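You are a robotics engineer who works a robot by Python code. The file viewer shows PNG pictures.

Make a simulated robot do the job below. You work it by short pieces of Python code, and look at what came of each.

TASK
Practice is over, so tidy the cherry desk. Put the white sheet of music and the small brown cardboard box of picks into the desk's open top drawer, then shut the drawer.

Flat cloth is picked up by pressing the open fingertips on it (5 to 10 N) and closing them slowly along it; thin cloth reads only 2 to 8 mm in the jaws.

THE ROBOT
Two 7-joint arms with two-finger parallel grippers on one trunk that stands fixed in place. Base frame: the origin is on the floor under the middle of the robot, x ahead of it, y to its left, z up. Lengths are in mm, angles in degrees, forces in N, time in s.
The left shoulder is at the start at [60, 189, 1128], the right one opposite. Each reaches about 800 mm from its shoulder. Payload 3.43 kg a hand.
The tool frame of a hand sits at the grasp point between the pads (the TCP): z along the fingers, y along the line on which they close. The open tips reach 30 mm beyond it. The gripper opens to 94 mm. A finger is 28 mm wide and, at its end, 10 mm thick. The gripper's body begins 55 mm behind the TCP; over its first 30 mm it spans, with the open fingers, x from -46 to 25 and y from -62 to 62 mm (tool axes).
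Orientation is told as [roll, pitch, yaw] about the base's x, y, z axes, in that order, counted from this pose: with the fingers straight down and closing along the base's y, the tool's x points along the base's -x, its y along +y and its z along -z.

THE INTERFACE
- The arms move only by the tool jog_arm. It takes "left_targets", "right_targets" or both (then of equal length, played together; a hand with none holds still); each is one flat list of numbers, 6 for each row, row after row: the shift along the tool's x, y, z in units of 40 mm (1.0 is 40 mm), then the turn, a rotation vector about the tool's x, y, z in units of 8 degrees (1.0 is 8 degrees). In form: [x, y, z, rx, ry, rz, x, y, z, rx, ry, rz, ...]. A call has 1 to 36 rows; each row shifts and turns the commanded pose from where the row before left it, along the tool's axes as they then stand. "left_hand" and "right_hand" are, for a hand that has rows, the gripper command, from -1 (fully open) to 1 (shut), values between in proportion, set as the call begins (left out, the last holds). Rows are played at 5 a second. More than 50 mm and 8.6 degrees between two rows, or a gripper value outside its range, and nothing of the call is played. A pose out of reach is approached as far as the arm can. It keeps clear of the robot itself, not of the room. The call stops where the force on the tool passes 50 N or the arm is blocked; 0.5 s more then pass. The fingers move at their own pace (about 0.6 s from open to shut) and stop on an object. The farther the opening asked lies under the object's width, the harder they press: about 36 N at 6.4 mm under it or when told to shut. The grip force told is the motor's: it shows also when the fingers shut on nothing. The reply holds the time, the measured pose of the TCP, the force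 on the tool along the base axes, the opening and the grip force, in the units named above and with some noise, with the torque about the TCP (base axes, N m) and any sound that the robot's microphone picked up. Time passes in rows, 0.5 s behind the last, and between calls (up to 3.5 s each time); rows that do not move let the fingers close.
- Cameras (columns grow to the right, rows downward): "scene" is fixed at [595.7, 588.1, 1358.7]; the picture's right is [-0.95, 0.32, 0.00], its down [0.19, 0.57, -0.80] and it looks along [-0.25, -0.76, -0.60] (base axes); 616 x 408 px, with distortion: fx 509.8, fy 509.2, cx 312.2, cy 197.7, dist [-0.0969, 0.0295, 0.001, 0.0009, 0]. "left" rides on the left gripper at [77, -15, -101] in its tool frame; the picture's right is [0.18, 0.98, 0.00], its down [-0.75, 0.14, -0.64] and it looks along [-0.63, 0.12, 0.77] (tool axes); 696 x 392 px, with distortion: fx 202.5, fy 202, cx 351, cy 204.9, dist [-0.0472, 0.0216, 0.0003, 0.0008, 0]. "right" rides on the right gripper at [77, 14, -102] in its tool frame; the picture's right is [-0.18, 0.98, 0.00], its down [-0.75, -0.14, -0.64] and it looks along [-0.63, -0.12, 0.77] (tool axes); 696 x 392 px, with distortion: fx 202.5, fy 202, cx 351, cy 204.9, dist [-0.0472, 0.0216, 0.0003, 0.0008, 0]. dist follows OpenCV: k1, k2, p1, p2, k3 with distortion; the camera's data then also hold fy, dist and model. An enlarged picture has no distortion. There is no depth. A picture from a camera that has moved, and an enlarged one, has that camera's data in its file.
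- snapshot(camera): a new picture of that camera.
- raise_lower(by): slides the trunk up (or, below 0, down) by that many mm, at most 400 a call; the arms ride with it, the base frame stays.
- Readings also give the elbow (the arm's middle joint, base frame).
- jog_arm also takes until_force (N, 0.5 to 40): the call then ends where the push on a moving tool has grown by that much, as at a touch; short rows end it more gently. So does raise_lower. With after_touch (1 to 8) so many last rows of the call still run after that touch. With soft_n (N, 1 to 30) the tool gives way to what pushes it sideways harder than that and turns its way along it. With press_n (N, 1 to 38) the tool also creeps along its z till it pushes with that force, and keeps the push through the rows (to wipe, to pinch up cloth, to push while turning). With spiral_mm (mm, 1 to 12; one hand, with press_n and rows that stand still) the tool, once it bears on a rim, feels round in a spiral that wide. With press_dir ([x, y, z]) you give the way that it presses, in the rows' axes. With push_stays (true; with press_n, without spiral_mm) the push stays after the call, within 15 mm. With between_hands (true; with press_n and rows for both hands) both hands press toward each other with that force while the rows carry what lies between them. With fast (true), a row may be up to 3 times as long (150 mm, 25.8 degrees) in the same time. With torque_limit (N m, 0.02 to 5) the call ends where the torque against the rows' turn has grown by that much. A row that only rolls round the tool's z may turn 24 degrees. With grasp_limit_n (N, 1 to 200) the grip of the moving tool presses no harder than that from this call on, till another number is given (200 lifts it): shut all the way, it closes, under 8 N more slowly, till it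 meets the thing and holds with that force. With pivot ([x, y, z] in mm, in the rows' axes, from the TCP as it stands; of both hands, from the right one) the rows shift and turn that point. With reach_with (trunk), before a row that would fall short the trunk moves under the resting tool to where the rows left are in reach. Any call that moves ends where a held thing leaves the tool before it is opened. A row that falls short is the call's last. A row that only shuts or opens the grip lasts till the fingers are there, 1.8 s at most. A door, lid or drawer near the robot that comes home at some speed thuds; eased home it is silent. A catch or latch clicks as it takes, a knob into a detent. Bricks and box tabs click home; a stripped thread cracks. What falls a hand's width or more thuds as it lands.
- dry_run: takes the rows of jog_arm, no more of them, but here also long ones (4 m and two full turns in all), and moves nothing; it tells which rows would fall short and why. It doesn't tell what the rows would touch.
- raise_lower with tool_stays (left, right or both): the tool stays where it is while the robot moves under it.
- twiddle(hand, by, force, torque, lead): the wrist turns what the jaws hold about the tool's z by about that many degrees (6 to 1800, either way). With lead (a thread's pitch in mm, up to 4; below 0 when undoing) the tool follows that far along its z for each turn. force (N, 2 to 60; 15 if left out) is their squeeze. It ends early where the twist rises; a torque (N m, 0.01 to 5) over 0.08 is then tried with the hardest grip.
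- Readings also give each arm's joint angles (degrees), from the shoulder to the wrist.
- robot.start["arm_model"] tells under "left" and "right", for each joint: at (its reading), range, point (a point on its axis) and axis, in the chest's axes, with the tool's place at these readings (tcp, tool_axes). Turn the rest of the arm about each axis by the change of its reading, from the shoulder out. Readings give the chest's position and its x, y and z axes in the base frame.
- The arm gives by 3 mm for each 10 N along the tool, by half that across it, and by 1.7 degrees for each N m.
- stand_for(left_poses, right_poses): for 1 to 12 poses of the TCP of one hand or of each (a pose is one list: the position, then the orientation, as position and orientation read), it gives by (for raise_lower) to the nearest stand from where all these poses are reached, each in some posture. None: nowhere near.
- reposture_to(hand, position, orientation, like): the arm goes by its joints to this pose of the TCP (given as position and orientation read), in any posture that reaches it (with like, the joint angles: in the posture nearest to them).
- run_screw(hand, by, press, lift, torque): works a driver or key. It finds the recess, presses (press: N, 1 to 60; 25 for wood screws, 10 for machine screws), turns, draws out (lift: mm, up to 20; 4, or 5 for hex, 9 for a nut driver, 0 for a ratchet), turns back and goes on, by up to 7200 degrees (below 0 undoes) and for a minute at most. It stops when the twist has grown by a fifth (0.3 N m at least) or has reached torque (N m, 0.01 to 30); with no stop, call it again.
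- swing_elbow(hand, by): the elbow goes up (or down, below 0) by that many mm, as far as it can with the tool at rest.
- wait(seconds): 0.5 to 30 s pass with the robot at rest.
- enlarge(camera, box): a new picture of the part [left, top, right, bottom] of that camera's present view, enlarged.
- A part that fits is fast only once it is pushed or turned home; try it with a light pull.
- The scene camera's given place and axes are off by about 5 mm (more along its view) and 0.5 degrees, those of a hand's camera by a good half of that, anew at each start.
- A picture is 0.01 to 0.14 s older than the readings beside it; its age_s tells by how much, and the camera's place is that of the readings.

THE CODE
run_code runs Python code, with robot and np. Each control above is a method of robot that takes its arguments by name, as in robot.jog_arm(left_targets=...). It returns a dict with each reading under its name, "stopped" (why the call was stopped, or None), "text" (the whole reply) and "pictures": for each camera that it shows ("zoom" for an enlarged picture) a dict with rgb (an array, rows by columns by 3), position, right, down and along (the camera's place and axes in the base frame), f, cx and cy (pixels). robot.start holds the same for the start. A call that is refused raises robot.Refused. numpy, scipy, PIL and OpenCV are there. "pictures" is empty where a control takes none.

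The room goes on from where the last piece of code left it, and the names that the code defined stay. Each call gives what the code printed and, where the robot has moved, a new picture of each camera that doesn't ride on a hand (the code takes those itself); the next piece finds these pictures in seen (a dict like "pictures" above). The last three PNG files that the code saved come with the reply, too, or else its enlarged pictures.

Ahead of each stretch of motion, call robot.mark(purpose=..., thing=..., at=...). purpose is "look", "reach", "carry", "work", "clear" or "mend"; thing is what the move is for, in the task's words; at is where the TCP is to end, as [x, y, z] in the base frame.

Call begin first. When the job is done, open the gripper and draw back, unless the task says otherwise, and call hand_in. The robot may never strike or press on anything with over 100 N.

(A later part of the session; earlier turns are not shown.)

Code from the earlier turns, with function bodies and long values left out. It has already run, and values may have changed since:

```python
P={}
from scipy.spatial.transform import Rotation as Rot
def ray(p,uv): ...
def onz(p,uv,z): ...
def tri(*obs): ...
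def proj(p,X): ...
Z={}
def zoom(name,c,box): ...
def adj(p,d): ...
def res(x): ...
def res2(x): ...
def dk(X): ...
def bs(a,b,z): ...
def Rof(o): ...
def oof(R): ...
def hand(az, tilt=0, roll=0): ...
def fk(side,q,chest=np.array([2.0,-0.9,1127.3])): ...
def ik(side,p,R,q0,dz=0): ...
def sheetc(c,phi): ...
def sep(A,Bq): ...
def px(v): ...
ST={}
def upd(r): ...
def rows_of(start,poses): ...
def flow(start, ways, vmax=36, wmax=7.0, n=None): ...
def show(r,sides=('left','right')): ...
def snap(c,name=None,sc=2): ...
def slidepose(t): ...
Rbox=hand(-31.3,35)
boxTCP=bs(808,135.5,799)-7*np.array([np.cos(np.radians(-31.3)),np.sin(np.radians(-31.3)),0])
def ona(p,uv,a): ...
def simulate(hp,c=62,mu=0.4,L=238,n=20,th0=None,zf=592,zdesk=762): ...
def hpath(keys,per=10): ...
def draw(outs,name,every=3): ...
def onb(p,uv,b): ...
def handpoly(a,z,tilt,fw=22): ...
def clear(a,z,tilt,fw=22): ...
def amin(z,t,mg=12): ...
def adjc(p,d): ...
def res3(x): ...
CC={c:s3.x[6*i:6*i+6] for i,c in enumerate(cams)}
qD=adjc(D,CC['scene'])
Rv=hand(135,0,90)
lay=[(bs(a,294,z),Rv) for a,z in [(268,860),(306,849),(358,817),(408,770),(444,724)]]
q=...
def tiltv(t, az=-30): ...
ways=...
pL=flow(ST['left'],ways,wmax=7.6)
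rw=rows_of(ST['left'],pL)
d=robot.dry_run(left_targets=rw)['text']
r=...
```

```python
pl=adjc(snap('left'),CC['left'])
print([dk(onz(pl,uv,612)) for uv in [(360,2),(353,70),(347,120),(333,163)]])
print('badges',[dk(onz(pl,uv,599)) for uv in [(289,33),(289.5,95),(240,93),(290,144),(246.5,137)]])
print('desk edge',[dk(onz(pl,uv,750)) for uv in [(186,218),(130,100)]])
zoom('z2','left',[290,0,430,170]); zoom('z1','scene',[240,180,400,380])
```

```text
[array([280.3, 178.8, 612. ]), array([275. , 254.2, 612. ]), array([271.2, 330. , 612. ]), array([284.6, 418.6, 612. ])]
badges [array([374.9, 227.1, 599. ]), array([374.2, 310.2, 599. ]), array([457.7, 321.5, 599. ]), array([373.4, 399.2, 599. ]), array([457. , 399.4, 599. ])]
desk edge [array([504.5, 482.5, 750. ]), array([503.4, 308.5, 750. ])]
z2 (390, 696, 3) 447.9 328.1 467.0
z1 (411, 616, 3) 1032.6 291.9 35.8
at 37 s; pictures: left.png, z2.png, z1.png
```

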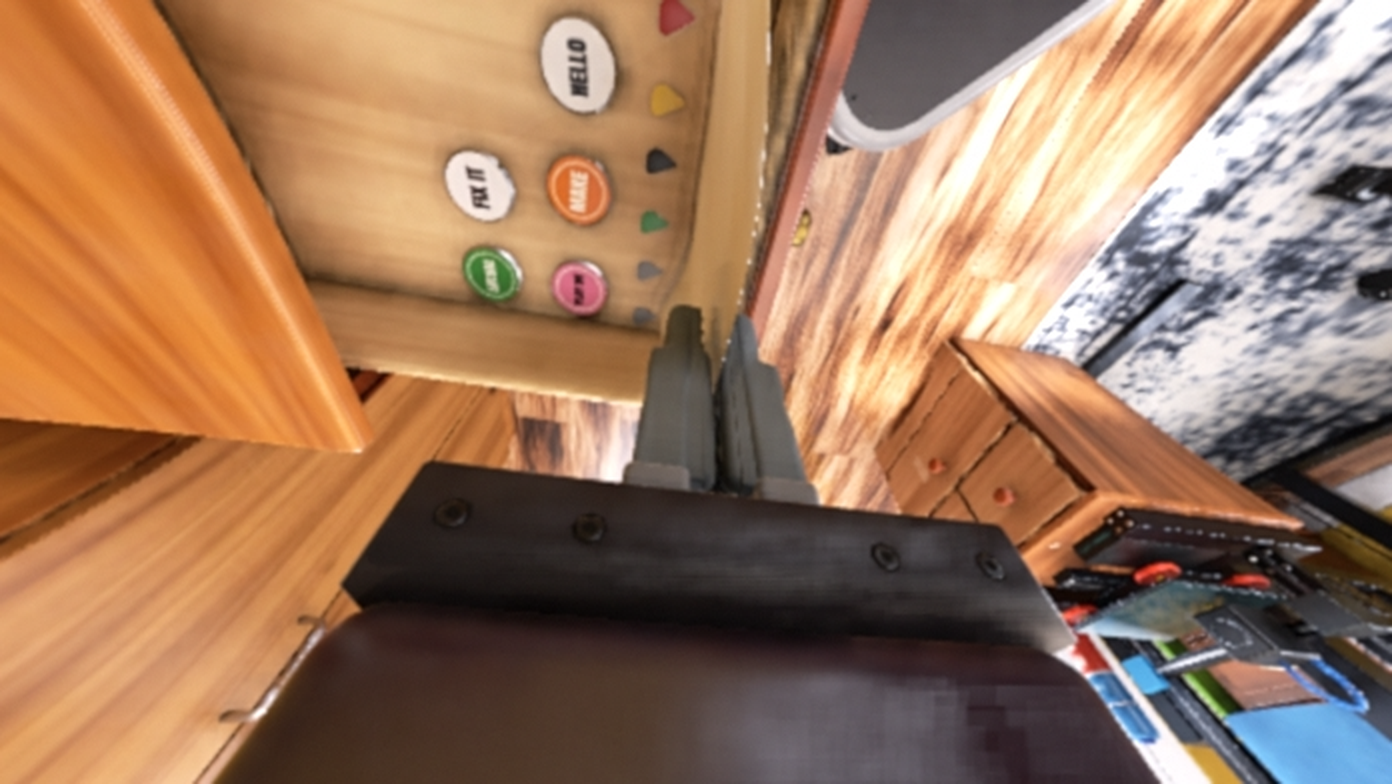

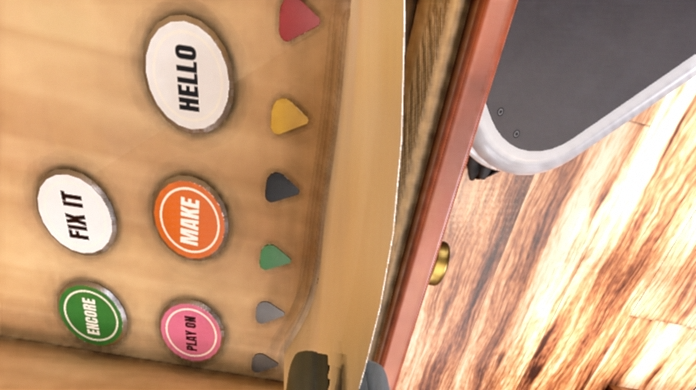

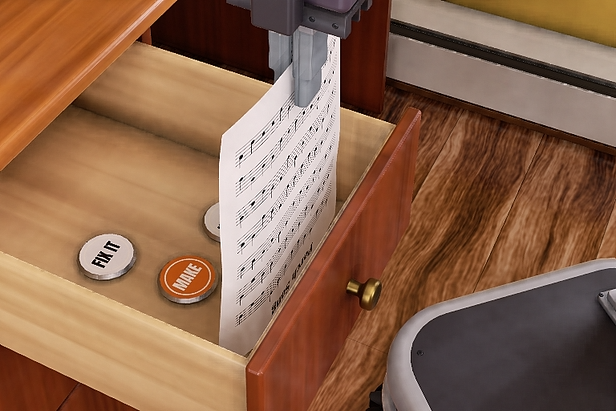

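```python
pL=flow(ST['left'],[(bs(a,294,z),Rv) for a,z in [(274,862),(304,848),(352,818)]],vmax=12)
rw=rows_of(ST['left'],pL)
r=robot.jog_arm(left_targets=rw); show(r,['left'])
snap('left');zoom('z1','scene',[130,120,450,400])
```

```text
t 40.1 stopped None
left desk [351.3 293.2 816.5] ori [0.1, 0.0, 45.2] F [-0.8, 0.2, 0.1] T [0.02, -0.01, -0.07] w 6.2 g 36.3 q [-30.1, 42.0, 45.7, 55.6, 0.0, 36.6, 75.3]
left joints allow a turn about the tool's z of: [240.0, -90.0] | chest position: [0.9, -1.9, 1129.8]
z1 (411, 616, 3) 729.7 341.3 113.1
at 40 s; pictures: scene, left.png, z1.png
```

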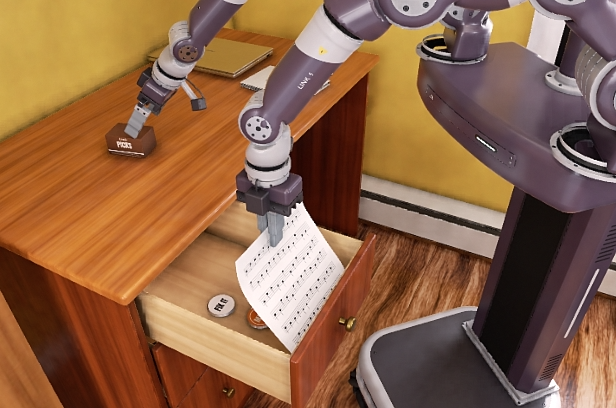

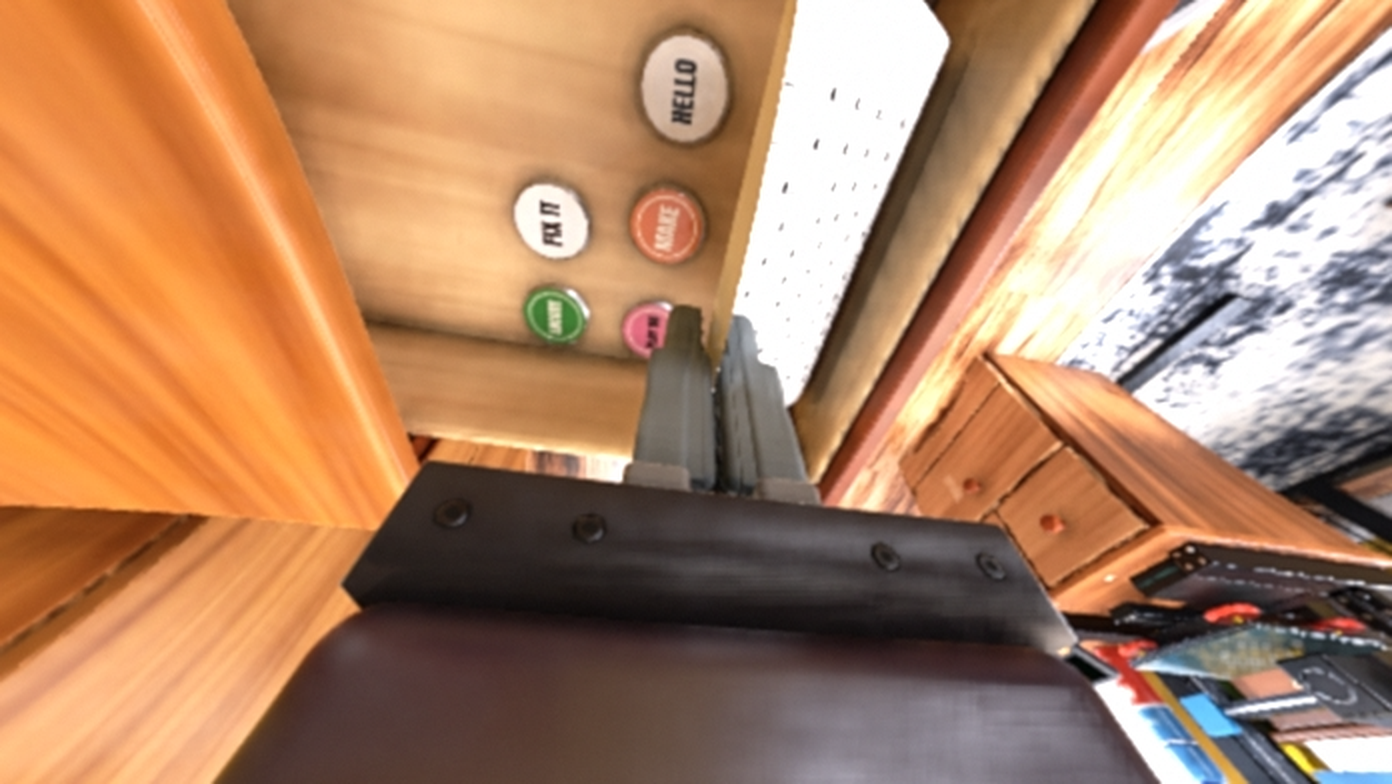

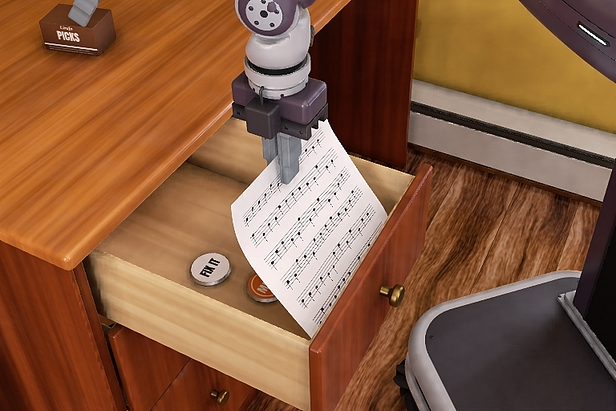

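```python
pl=adjc(P['left'],CC['left']);print([dk(onz(pl,uv,596)) for uv in [(474,20),(397,202)]])
pL=flow(ST['left'],[(bs(a,294,z),Rv) for a,z in [(406,770),(443,724)]],vmax=14)
print(np.array([clear(dk(p)[0],p[2],0) for p,_ in pL]).min(0))
rw=rows_of(ST['left'],pL); d=robot.dry_run(left_targets=rw)['text'];print(len(pL),d)
if 'every row' in d:
    r=robot.jog_arm(left_targets=rw); show(r,['left'])
    snap('left');zoom('z1','scene',[100,150,400,400])
```

```text
[array([225.7, 173.2, 596. ]), array([224.2, 456.8, 596. ])]
[117.6  17.   94. ]
12 every row is in reach
t 42.9 stopped None
left desk [444.3 295.4 723.5] ori [0.1, 0.0, 45.2] F [0.2, 1.0, -0.5] T [0.01, 0.05, -0.05] w 6.2 g 36.2 q [-32.4, 86.1, 12.2, 29.6, 0.0, 52.0, 77.6]
left joints allow a turn about the tool's z of: [250.0, -90.0] | chest position: [3.4, -2.1, 1116.1]
z1 (411, 616, 3) 813.5 411.5 77.6
at 43 s; pictures: scene, left.png, z1.png
```

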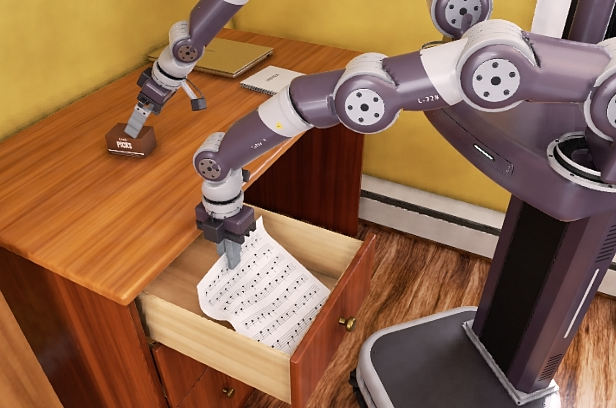

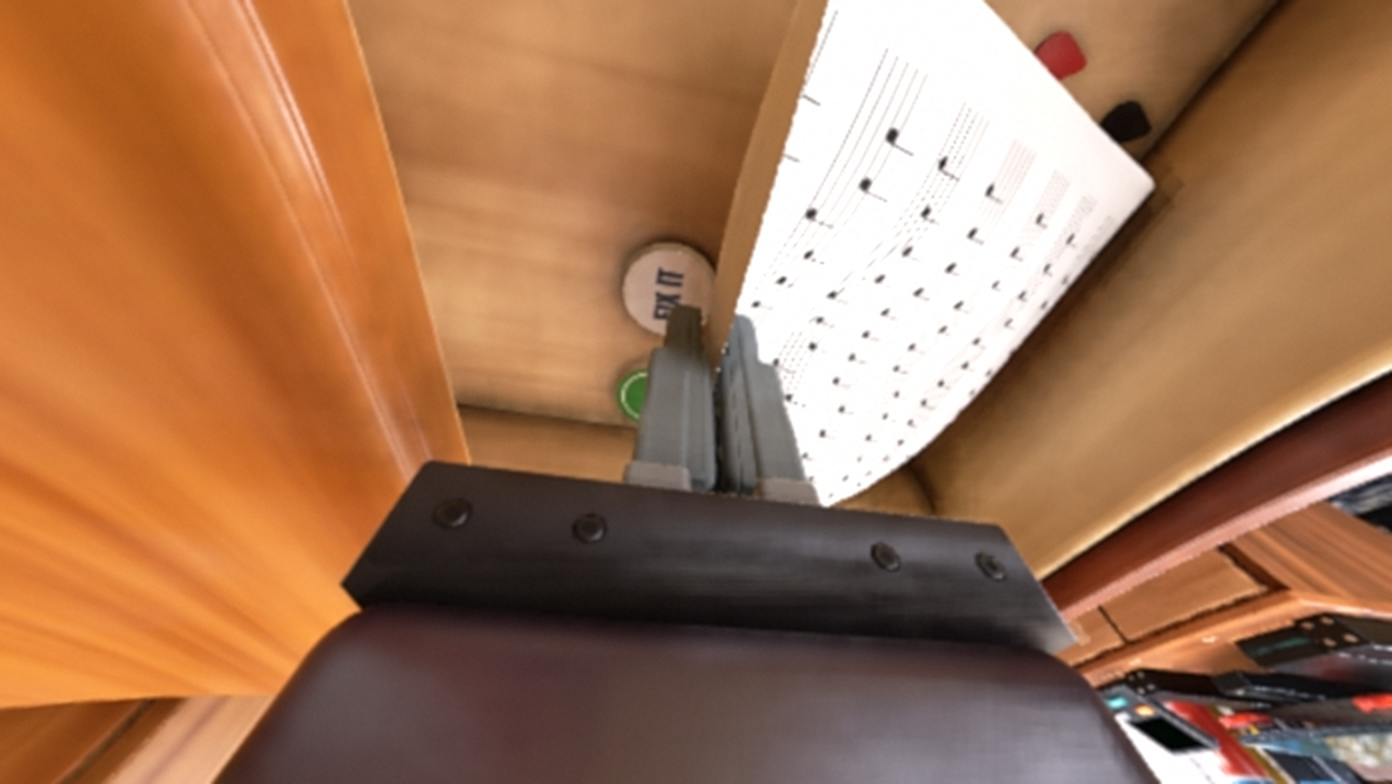

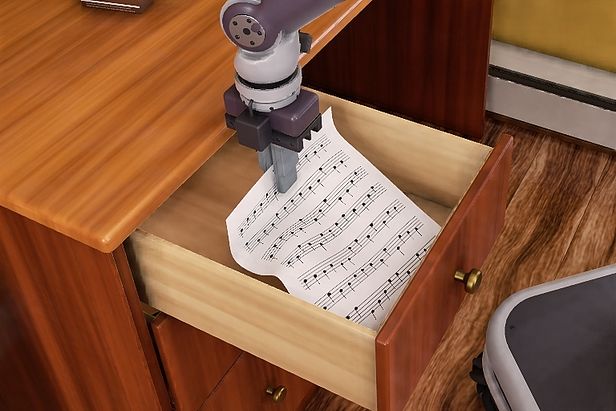

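```python
pl=adjc(snap('left'),CC['left']); print('cam',dk(pl['position']))
z1=adjc(zoom('z1','scene',[180,205,350,370]),CC['scene'])
z2=adjc(zoom('z2','left',[380,0,660,280]),CC['left'])
print('picks',dk(onz(pl,(530,27),596)),dk(onz(pl,(563,61),596)))
for b in (180,186,192): print(b,'right edge L',[onb(pl,uv,b) for uv in [(493,2),(530,44),(560,73),(577,92)]])
for z in (596,610,625,640): print(z,[dk(onz(pl,uv,z)) for uv in [(577,92),(540,136),(500,186),(470,219),(440,242),(415,251)]])
```

```text
cam [459.  219.8 821.8]
z1 (411, 616, 3) 1245.9 425.6 -18.0
z2 (390, 696, 3) 273.9 121.9 285.3
picks [310.2 183.9 596. ] [262.5 198.9 596. ]
180 right edge L [array([360. , 180. , 615.4]), array([221.6, 180. , 481.4]), array([-173.7,  180. ,  114.7]), array([-4298.3,   180. , -3798. ])]
186 right edge L [array([374.9, 186. , 646.5]), array([257.3, 186. , 532.7]), array([-78.4, 186. , 221.2]), array([-3581.4,   186. , -3101.9])]
192 right edge L [array([389.8, 192. , 677.6]), array([293.1, 192. , 584. ]), array([ 17. , 192. , 327.8]), array([-2864.6,   192. , -2405.7])]
596 [array([226.5, 217.9, 596. ]), array([226.8, 263.2, 596. ]), array([226.8, 334.9, 596. ]), array([232.8, 400.4, 596. ]), array([253.9, 461. , 596. ]), array([287.5, 492.7, 596. ])]
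610 [array([240.9, 218. , 610. ]), array([241.2, 260.5, 610. ]), array([241.2, 327.7, 610. ]), array([246.8, 389.2, 610. ]), array([266.6, 446. , 610. ]), array([298.1, 475.8, 610. ])]
625 [array([256.4, 218.1, 625. ]), array([256.6, 257.6, 625. ]), array([256.6, 320.1, 625. ]), array([261.8, 377.2, 625. ]), array([280.2, 430. , 625. ]), array([309.5, 457.7, 625. ])]
640 [array([271.8, 218.3, 640. ]), array([272. , 254.8, 640. ]), array([272. , 312.5, 640. ]), array([276.9, 365.2, 640. ]), array([293.8, 414. , 640. ]), array([320.9, 439.5, 640. ])]
at 43 s; pictures: left.png, z1.png, z2.png
```

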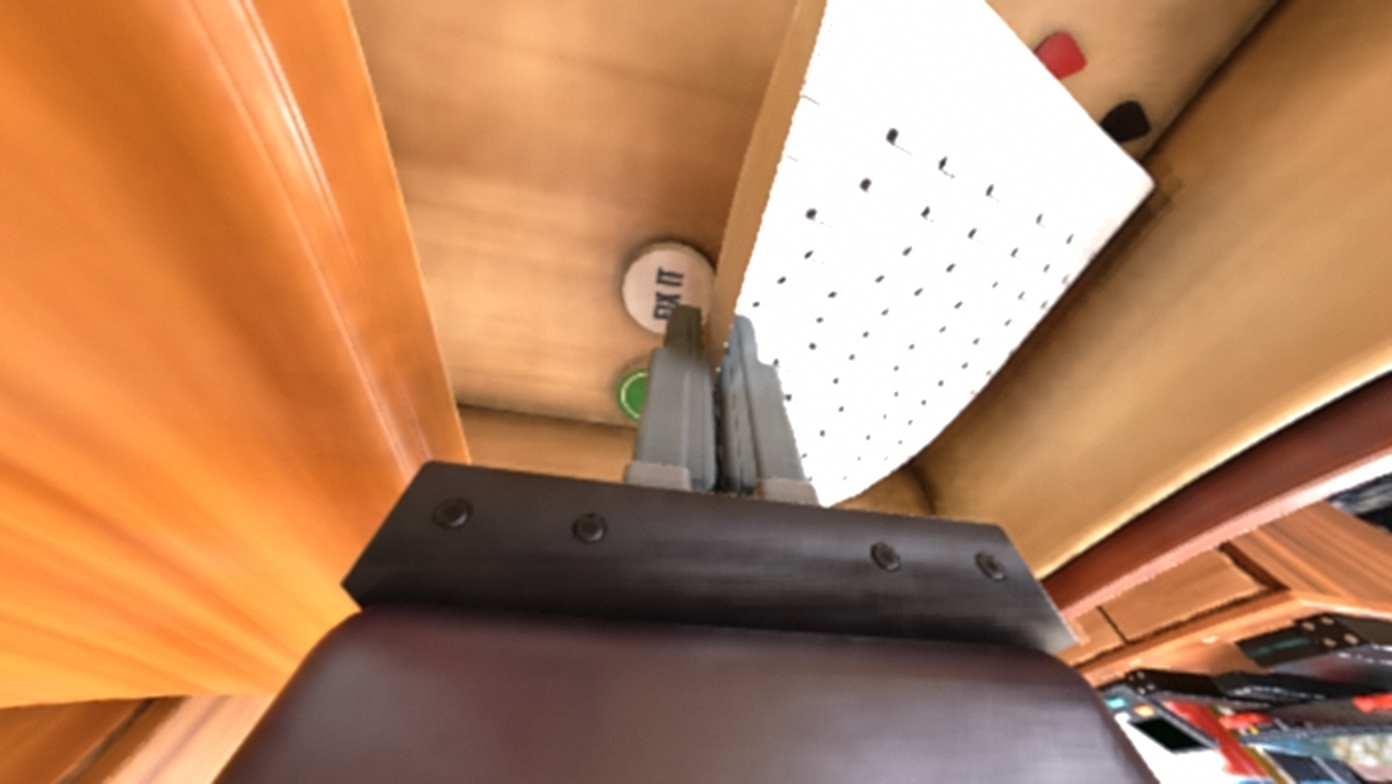

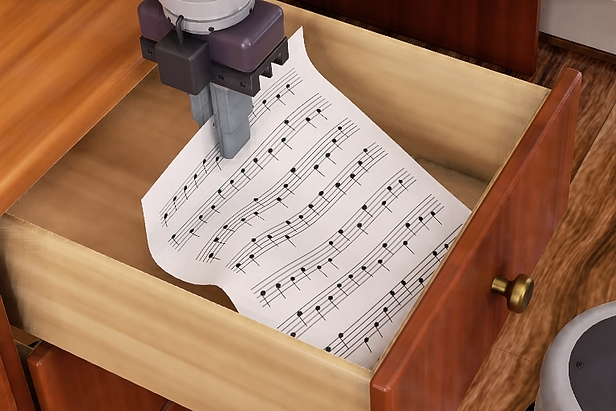

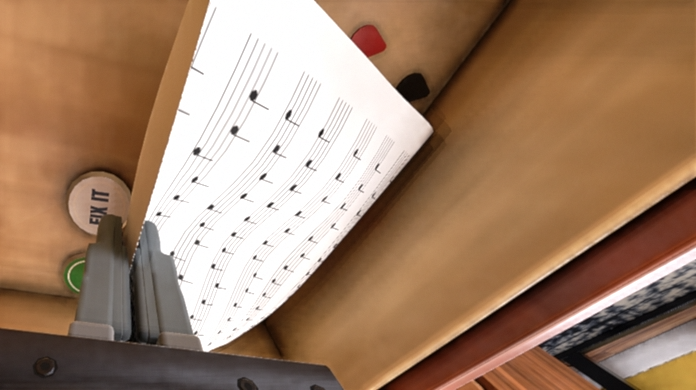

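```python
sc=[(325,100),(352,124),(380,148),(408,174),(437,200)]
lc=[(264,43),(310,79),(342,103),(367,123),(388,139)]
for a_,b_ in zip(sc,lc):
    x,e=tri((z1,a_),(z2,b_)); print(dk(x),e)
for a_,b_ in [((313,121),(253,96)),((302,130),(234,131))]:
    pass
print('left edge',[onb(z1,uv,402) for uv in [(141,200),(150,252),(180,281),(215,286),(238,313)]])
print('left edge420',[onb(z1,uv,420) for uv in [(141,200),(150,252),(180,281),(215,286),(238,313)]])
print('right edge',[onb(z1,uv,190) for uv in [(301,26),(312,66),(380,130),(470,210)]])
zoom('z3','left',[480,30,620,170]); zoom('z4','scene',[255,270,345,365]); snap('right')
```

```text
[406.6 206.7 683.7] [0.6, 0.6]
[378.1 213.  675. ] [0.9, 0.9]
[350.7 217.6 664.2] [0.5, 0.5]
[323.  222.8 652.5] [0.4, 0.4]
[295.  227.9 641.1] [0.3, 0.3]
left edge [array([434.5, 402. , 738.4]), array([435.2, 402. , 685.4]), array([412.1, 402. , 667. ]), array([381.1, 402. , 678.6]), array([364.1, 402. , 659.2])]
left edge420 [array([416.8, 420. , 763.9]), array([417.5, 420. , 713.1]), array([395.3, 420. , 695.4]), array([365.6, 420. , 706.6]), array([349.3, 420. , 688. ])]
right edge [array([436.7, 190. , 737.2]), array([428.6, 190. , 698.2]), array([366.3, 190. , 653.3]), array([283.1, 190. , 598.9])]
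z3 (390, 696, 3) 546.3 -195.7 485.4
z4 (411, 616, 3) 2164.6 360.7 -308.1
at 43 s; pictures: z3.png, z4.png, right.png
```

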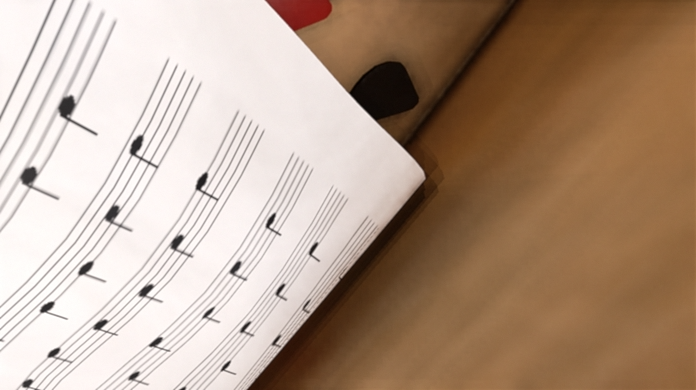

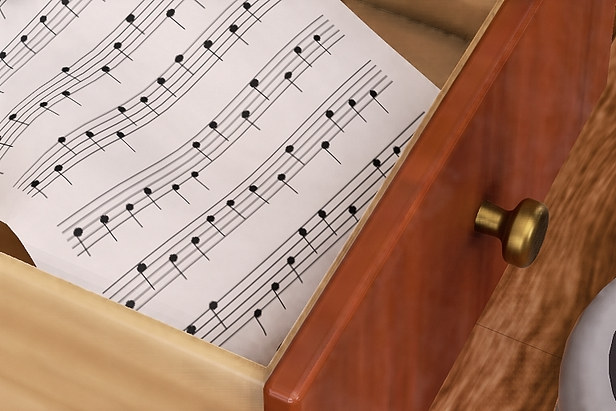

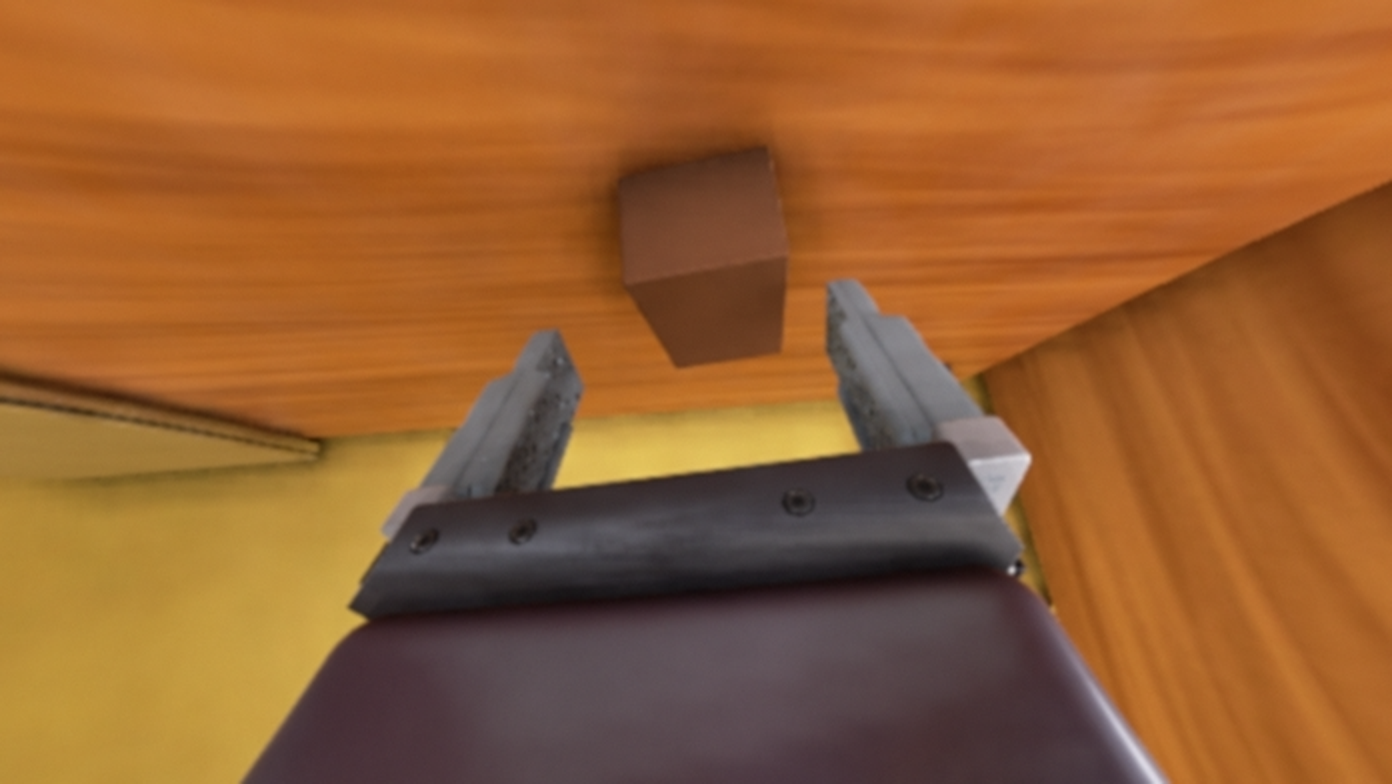

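```python
tgt=bs(457,294,766)
pL=flow(ST['left'],[(tgt,Rv)],vmax=9)
print(np.array([clear(dk(p)[0],p[2],0) for p,_ in pL]).min(0))
rw=rows_of(ST['left'],pL); d=robot.dry_run(left_targets=rw)['text'];print(len(pL),d)
if 'every row' in d:
    robot.mark(purpose='mend',thing='white sheet of music',at=[float(v) for v in tgt])
    r=robot.jog_arm(left_targets=rw); show(r,['left'])
    snap('left');zoom('z1','scene',[180,185,370,370]);zoom('z2','left',[360,0,640,280])
```

```text
[151.9  19.3  96.3]
7 every row is in reach
t 44.7 stopped None
left desk [457.5 293.4 766.2] ori [0.1, 0.1, 44.5] F [0.3, -0.2, -0.5] T [-0.01, 0.02, -0.03] w 6.2 g 36.1 q [-32.9, 82.3, 5.8, 37.2, 0.0, 54.6, 77.6]
left joints allow a turn about the tool's z of: [250.0, -90.0] | chest position: [2.5, -1.9, 1109.9]
z1 (411, 616, 3) 1112.3 391.0 28.0
z2 (390, 696, 3) 274.0 146.4 285.5
at 45 s; pictures: scene, left.png, z1.png, z2.png
```

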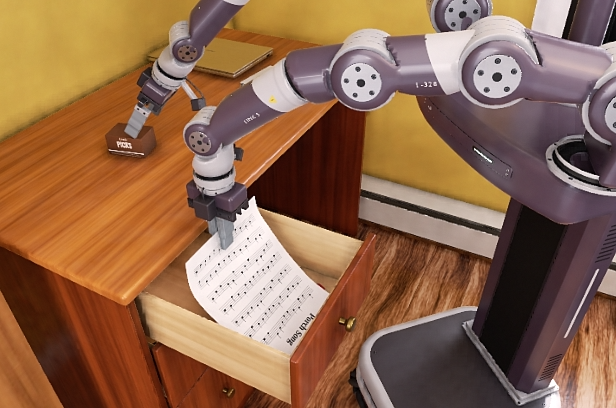

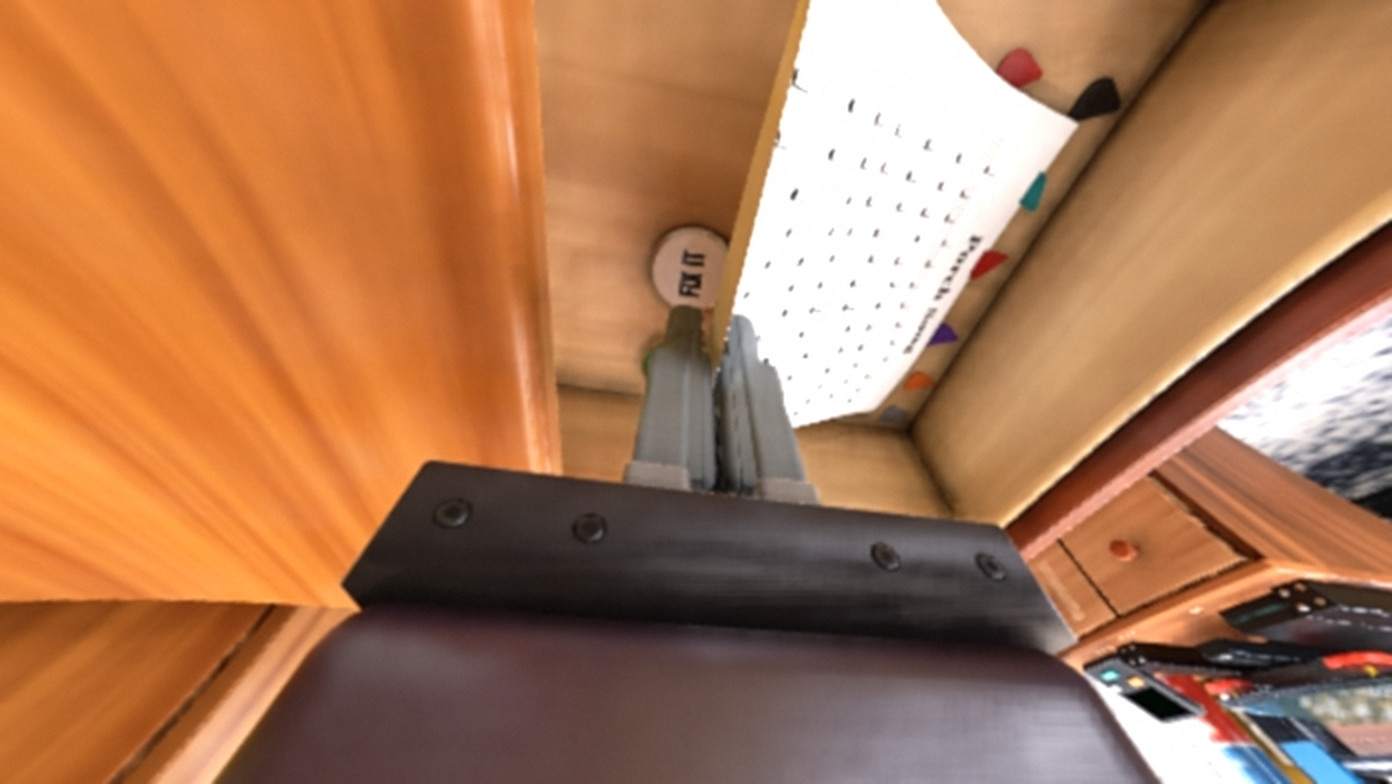

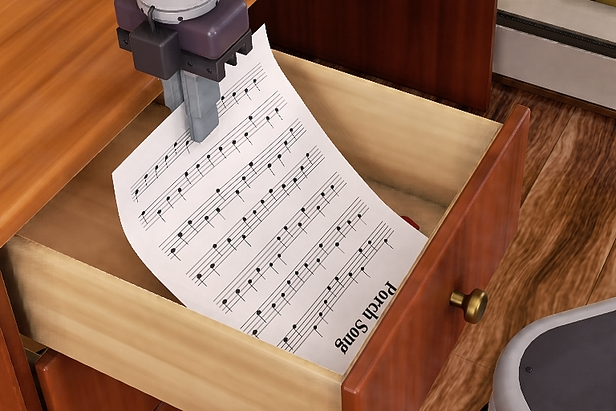

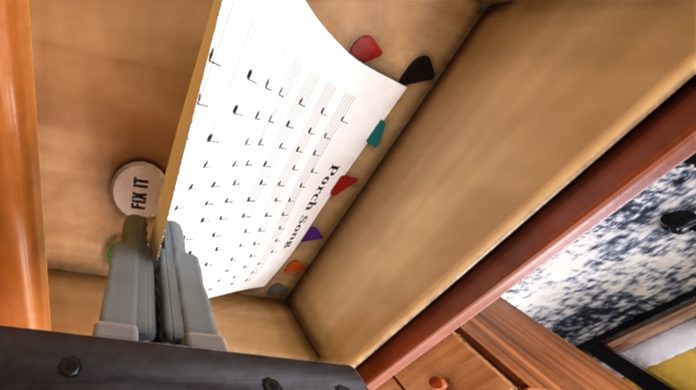

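```python
pl=adjc(P['left'],CC['left']);print('tip',[dk(onz(pl,uv,596)) for uv in [(539,61),(435,205)]])
print('picks',[dk(onz(pl,uv,595)) for uv in [(549,49),(517,96),(494,131),(471,167),(459,190),(447,207),(511,33)]])
tgt=bs(448,303,722)
pL=flow(ST['left'],[(tgt,Rv)],vmax=9)
print(np.array([clear(dk(p)[0],p[2],0) for p,_ in pL]).min(0))
rw=rows_of(ST['left'],pL); d=robot.dry_run(left_targets=rw)['text'];print(len(pL),d)
if 'every row' in d:
    robot.mark(purpose='carry',thing='white sheet of music',at=[float(v) for v in tgt])
    r=robot.jog_arm(left_targets=rw); show(r,['left'])
    snap('left');zoom('z1','scene',[180,185,370,370])
```

```text
tip [array([261.4, 197.8, 596. ]), array([283.9, 413.6, 596. ])]
picks [array([258.5, 187.1, 595. ]), array([259.7, 232.6, 595. ]), array([260.8, 276.5, 595. ]), array([261.5, 333.2, 595. ]), array([257.6, 376.6, 595. ]), array([259.7, 414.9, 595. ]), array([307.5, 182.2, 595. ])]
[152.7  15.   92. ]
8 every row is in reach
t 47.1 stopped None
left desk [446.8 303.9 722.5] ori [0.0, -0.2, 45.5] F [0.5, -0.4, -1.3] T [0.03, -0.01, -0.05] w 6.2 g 36.0 q [-31.7, 88.8, 5.3, 33.5, -0.2, 52.1, 77.3]
left joints allow a turn about the tool's z of: [250.0, -90.0] | chest position: [2.5, -1.9, 1109.8]
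z1 (411, 616, 3) 1112.3 391.0 28.0
at 47 s; pictures: scene, left.png, z1.png
```

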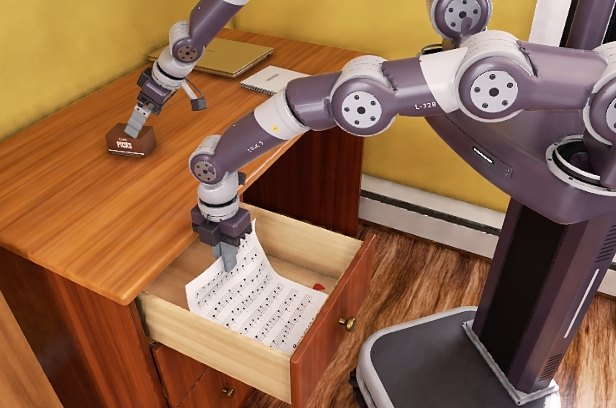

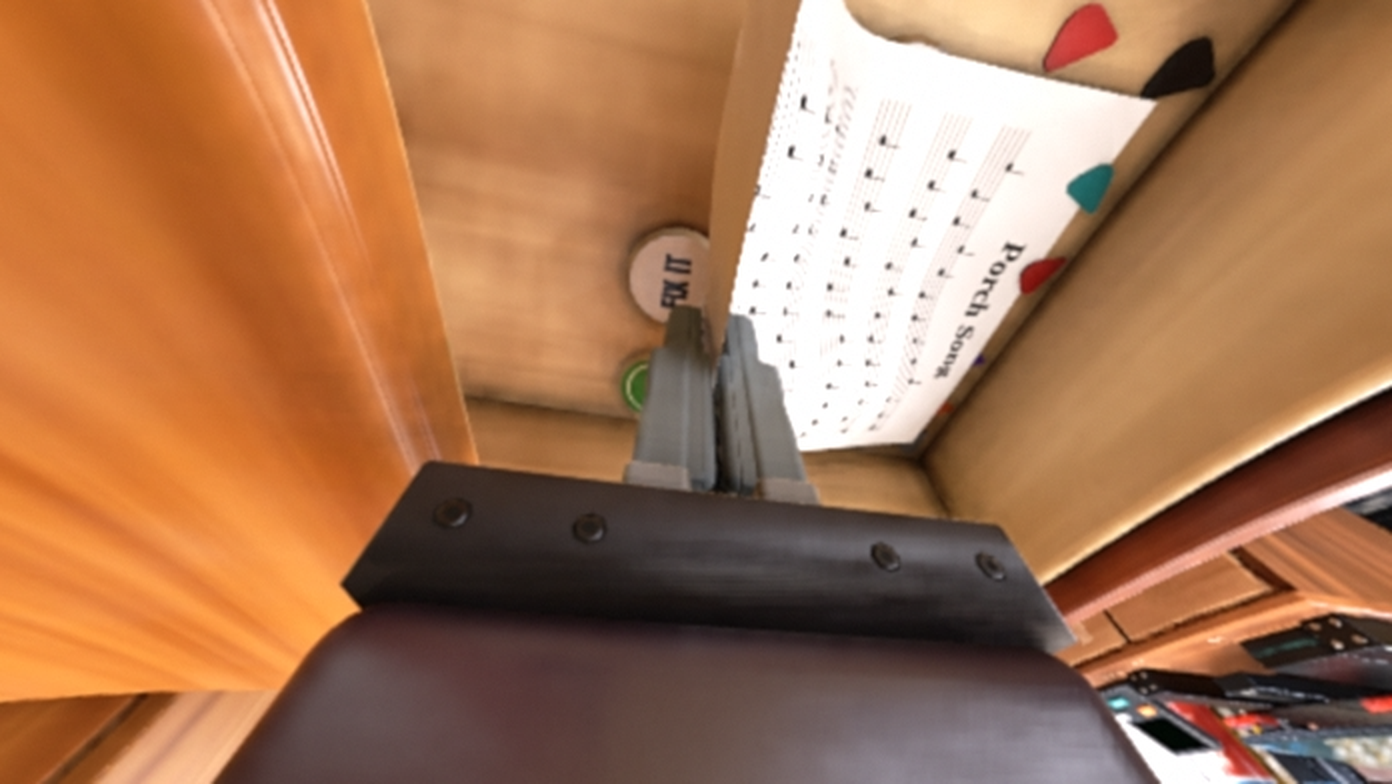

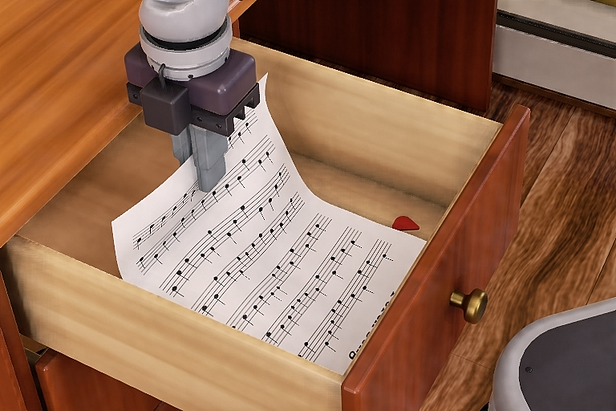

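```python
tgt=bs(440,304,800)
robot.mark(purpose='clear',thing='white sheet of music',at=[float(v) for v in tgt])
pL=flow(ST['left'],[(bs(447,304,760),Rv),(tgt,Rv)],vmax=18)
rw=[0]*12+rows_of(ST['left'],pL); d=robot.dry_run(left_targets=rw)['text'];print(len(pL),d)
if 'every row' in d:
    r=robot.jog_arm(left_targets=rw,left_hand=0.15); show(r,['left'])
    snap('left');zoom('z1','scene',[130,185,380,390])
```

```text
7 every row is in reach
t 49.6 stopped None
left desk [441.6 301.  800.8] ori [0.0, -0.2, 45.0] F [-0.9, -0.8, -0.6] T [-0.01, -0.01, 0.0] w 40.0 g 0.1 q [-31.6, 70.7, 11.3, 47.3, -0.2, 50.5, 76.8]
left joints allow a turn about the tool's z of: [240.0, -90.0] | chest position: [2.4, -1.8, 1109.8]
z1 (411, 616, 3) 995.5 423.4 25.2
at 50 s; pictures: scene, left.png, z1.png
```

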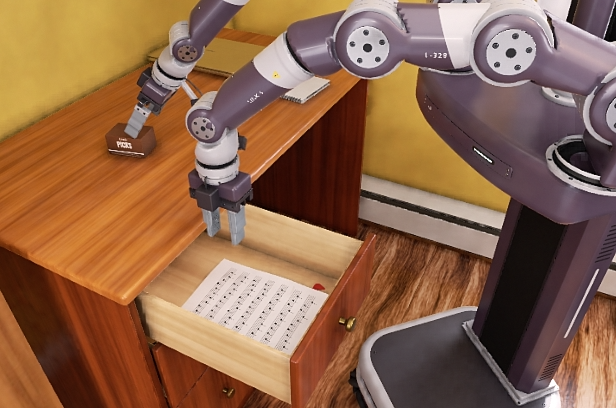

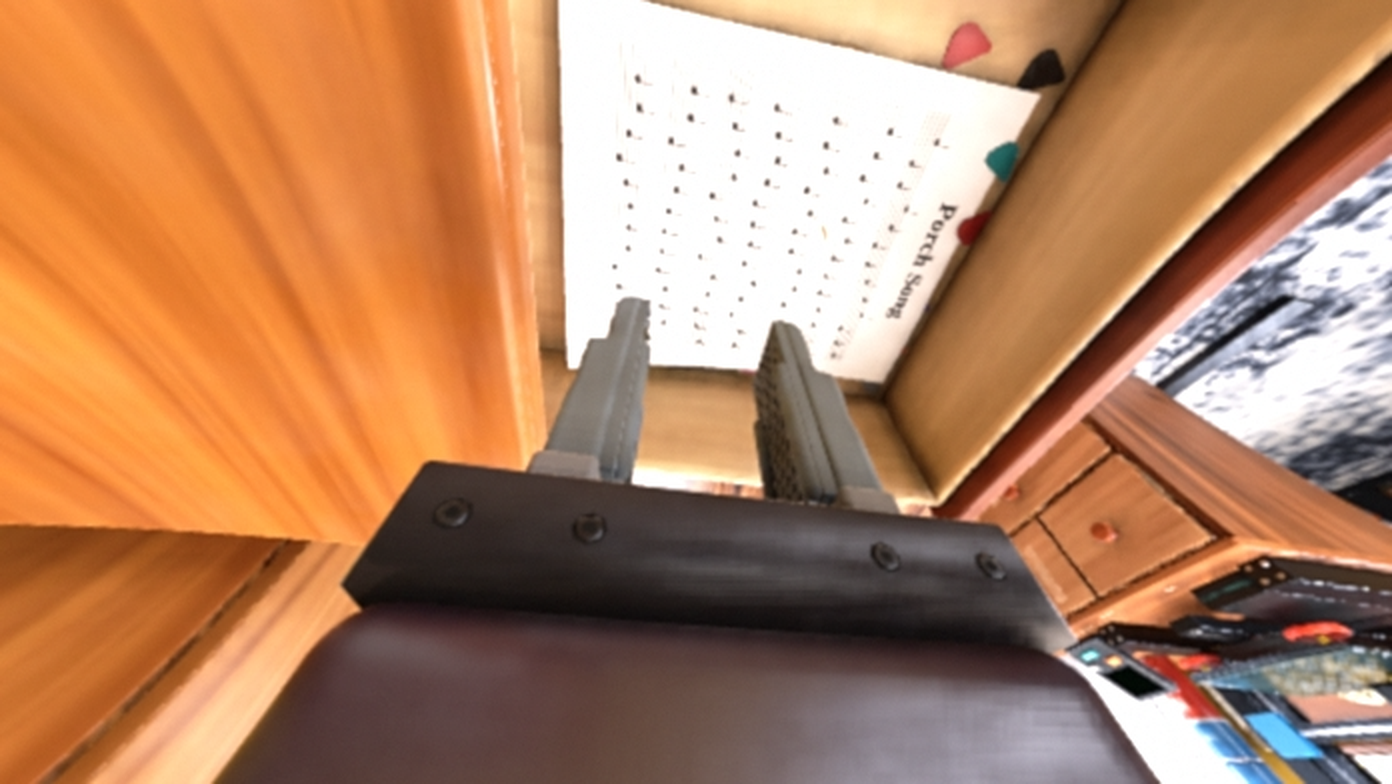

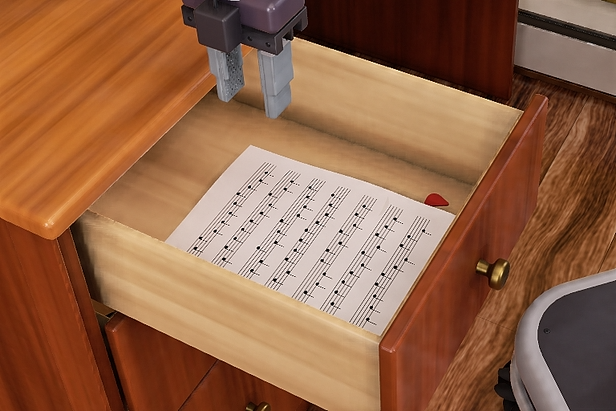

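```python
pl=adjc(P['left'],CC['left']);print('sheet',[dk(onz(pl,uv,598)) for uv in [(520,48),(441,191),(284,184)]],dk(onz(adjc(Z['z1'],CC['scene']),(250,145),598)))
print('picks',[dk(onz(pl,uv,595)) for uv in [(521,35),(501,80),(486,114),(484,23)]])
print('lower drawer front, left edge',[onb(qD,uv,453) for uv in [(131,297),(143,292),(170,405)]],'lower knob',onb(qD,(276,378),294))
Rpush=hand(-45,55,-90)
q0=np.array(r['left_joint angles']); dz=r['chest position'][2]-1127.3
for a in (150,190,340,495):
    print(a,ik('left',bs(a,345,685),Rpush,np.array([-5,50,70,70,-30,-60,80.]),dz))
ways=[(bs(370,325,822),hand(-27,14,-70)),(bs(270,345,815),hand(-22,34,-72)),(bs(180,348,775),hand(-35,50,-82)),(bs(160,345,688),Rpush)]
pL=flow(ST['left'],ways,vmax=30)
print(len(pL),robot.dry_run(left_targets=rows_of(ST['left'],pL))['text'])
q=q0
for p,R in pL:
    q,e=ik('left',p,R,q,dz); tl=np.degrees(np.arccos(-R[2,2])); print(dk(p),q,round(e,1),round(clear(dk(p)[0],p[2],tl,40)[0]))
```

```text
sheet [array([256.2, 197.9, 598. ]), array([250.8, 411.4, 598. ]), array([534.8, 448.5, 598. ])] [528.4 210.  598. ]
picks [array([261.8, 187.2, 595. ]), array([254.5, 230.8, 595. ]), array([248.2, 272.8, 595. ]), array([310.1, 185.5, 595. ])]
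lower drawer front, left edge [array([532.5, 453. , 568.1]), array([511.8, 453. , 589. ]), array([521.3, 453. , 372.5])] lower knob [498.3 294.  216.9]
150 (array([ 21.9,  56.8,  72.1,  69.1, -57.3, -63.5,  71.5]), np.float64(0.0025078757975301453))
190 (array([ 11.4,  57. ,  70.4,  67.3, -49.4, -63.9,  76.4]), np.float64(0.0017358518417182134))
340 (array([-12.2,  63.8,  56.4,  56.5, -34.1, -52.2,  92.3]), np.float64(0.0013824103099610739))
495 (array([-23. ,  87.3,  25.8,  38.5, -38. , -30. , 111. ]), np.float64(0.006654740425174602))
15 every row is in reach
[433.2 304.3 804.7] [-31.3  67.1  13.7  51.1  -0.4  46.5  76.4] 0.0 167
[416.2 310.5 811.9] [-30.3  58.9  18.9  59.9  -0.7  37.3  75.1] 0.0 155
[390.2 319.1 819.8] [-28.6  49.2  25.3  70.6  -0.8  24.8  72.8] 0.0 137
[363.7 326.7 822. ] [-26.6  41.8  31.   79.3   0.   12.6  70.1] 0.0 118
[336.1 333.5 821. ] [-24.7  38.3  31.9  90.4  -5.2  -1.4  75.2] 0.0 97
[307.8 339.3 819. ] [-22.4  33.9  37.5  96.8  -2.3 -14.5  72. ] 0.0 76
[280.  343.7 816.2] [-20.   31.   43.  101.8  -2.8 -27.6  72.1] 0.0 56
[252.  346.7 811.7] [-15.4  29.8  48.  105.3  -9.  -39.8  73.7] 0.0 39
[221.1 348.2 802. ] [ -8.3  31.   53.2 106.7 -17.5 -51.5  72.9] 0.0 27
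[194.2 348.6 788.4] [  0.   34.7  57.9 105.  -26.2 -61.2  69.7] 0.0 25
[178.5 347.8 772.4] [  7.1  40.2  60.6 100.7 -34.4 -67.1  66.8] 0.0 25
[169.3 346.6 750.5] [ 12.   46.3  60.8  95.8 -41.1 -67.7  66.1] 0.0 18
[162.6 345.5 721.6] [ 16.1  54.4  59.9  89.2 -47.4 -67.6  66.2] 0.0 9
[160.3 345.1 699.6] [ 18.3  60.5  58.6  84.  -51.3 -67.1  67.2] 0.0 12
[160. 345. 688.] [ 19.1  63.7  57.6  81.3 -53.2 -66.9  68. ] 0.0 12
at 50 s; pictures: scene
```

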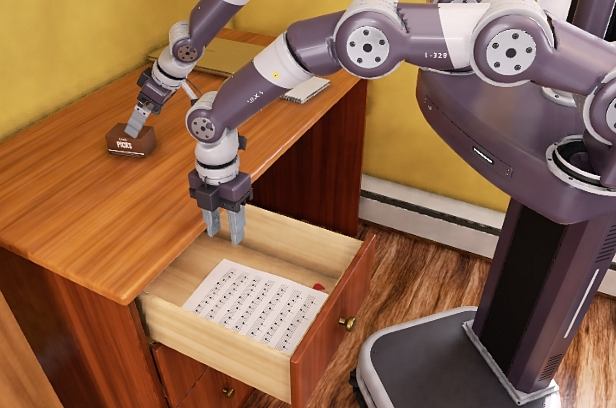

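```python
ways=[(bs(370,325,822),hand(-27,14,-70)),(bs(270,345,815),hand(-22,34,-72)),(bs(178,348,775),hand(-35,50,-82)),(bs(158,345,686),Rpush)]
pL=flow(ST['left'],ways,vmax=30)
rw=rows_of(ST['left'],pL); d=robot.dry_run(left_targets=rw)['text'];print(len(pL),d)
if 'every row' in d:
    robot.mark(purpose='reach',thing="desk's open top drawer",at=[float(v) for v in ways[-1][0]])
    r=robot.jog_arm(left_targets=rw,left_hand=0.92); show(r)
    snap('left'); prB2=adjc(snap('right'),CC['right']); zoom('z2','right',[280,50,430,200])
```

```text
15 every row is in reach
t 54.1 stopped None
left desk [155.9 348.8 685. ] ori [-55.0, 0.5, 44.5] F [-0.6, -0.1, -0.7] T [-0.03, 0.03, 0.01] w 4.3 g 0.2 q [20.9, 76.7, 40.9, 88.8, -54.0, -68.5, 64.5]
right desk [762.1 122.6 855.4] ori [-0.1, -35.0, -31.1] F [1.1, 1.0, 0.1] T [0.0, -0.02, 0.02] w 93.7 g 0.0 q [23.6, 55.0, 32.6, 47.6, -24.7, 11.0, 30.6]
left joints allow a turn about the tool's z of: [250.0, -110.0] | chest position: [1.9, -0.1, 1128.3]
z2 (390, 696, 3) 511.1 337.8 401.8
at 54 s; pictures: scene, left.png, right.png, z2.png
```

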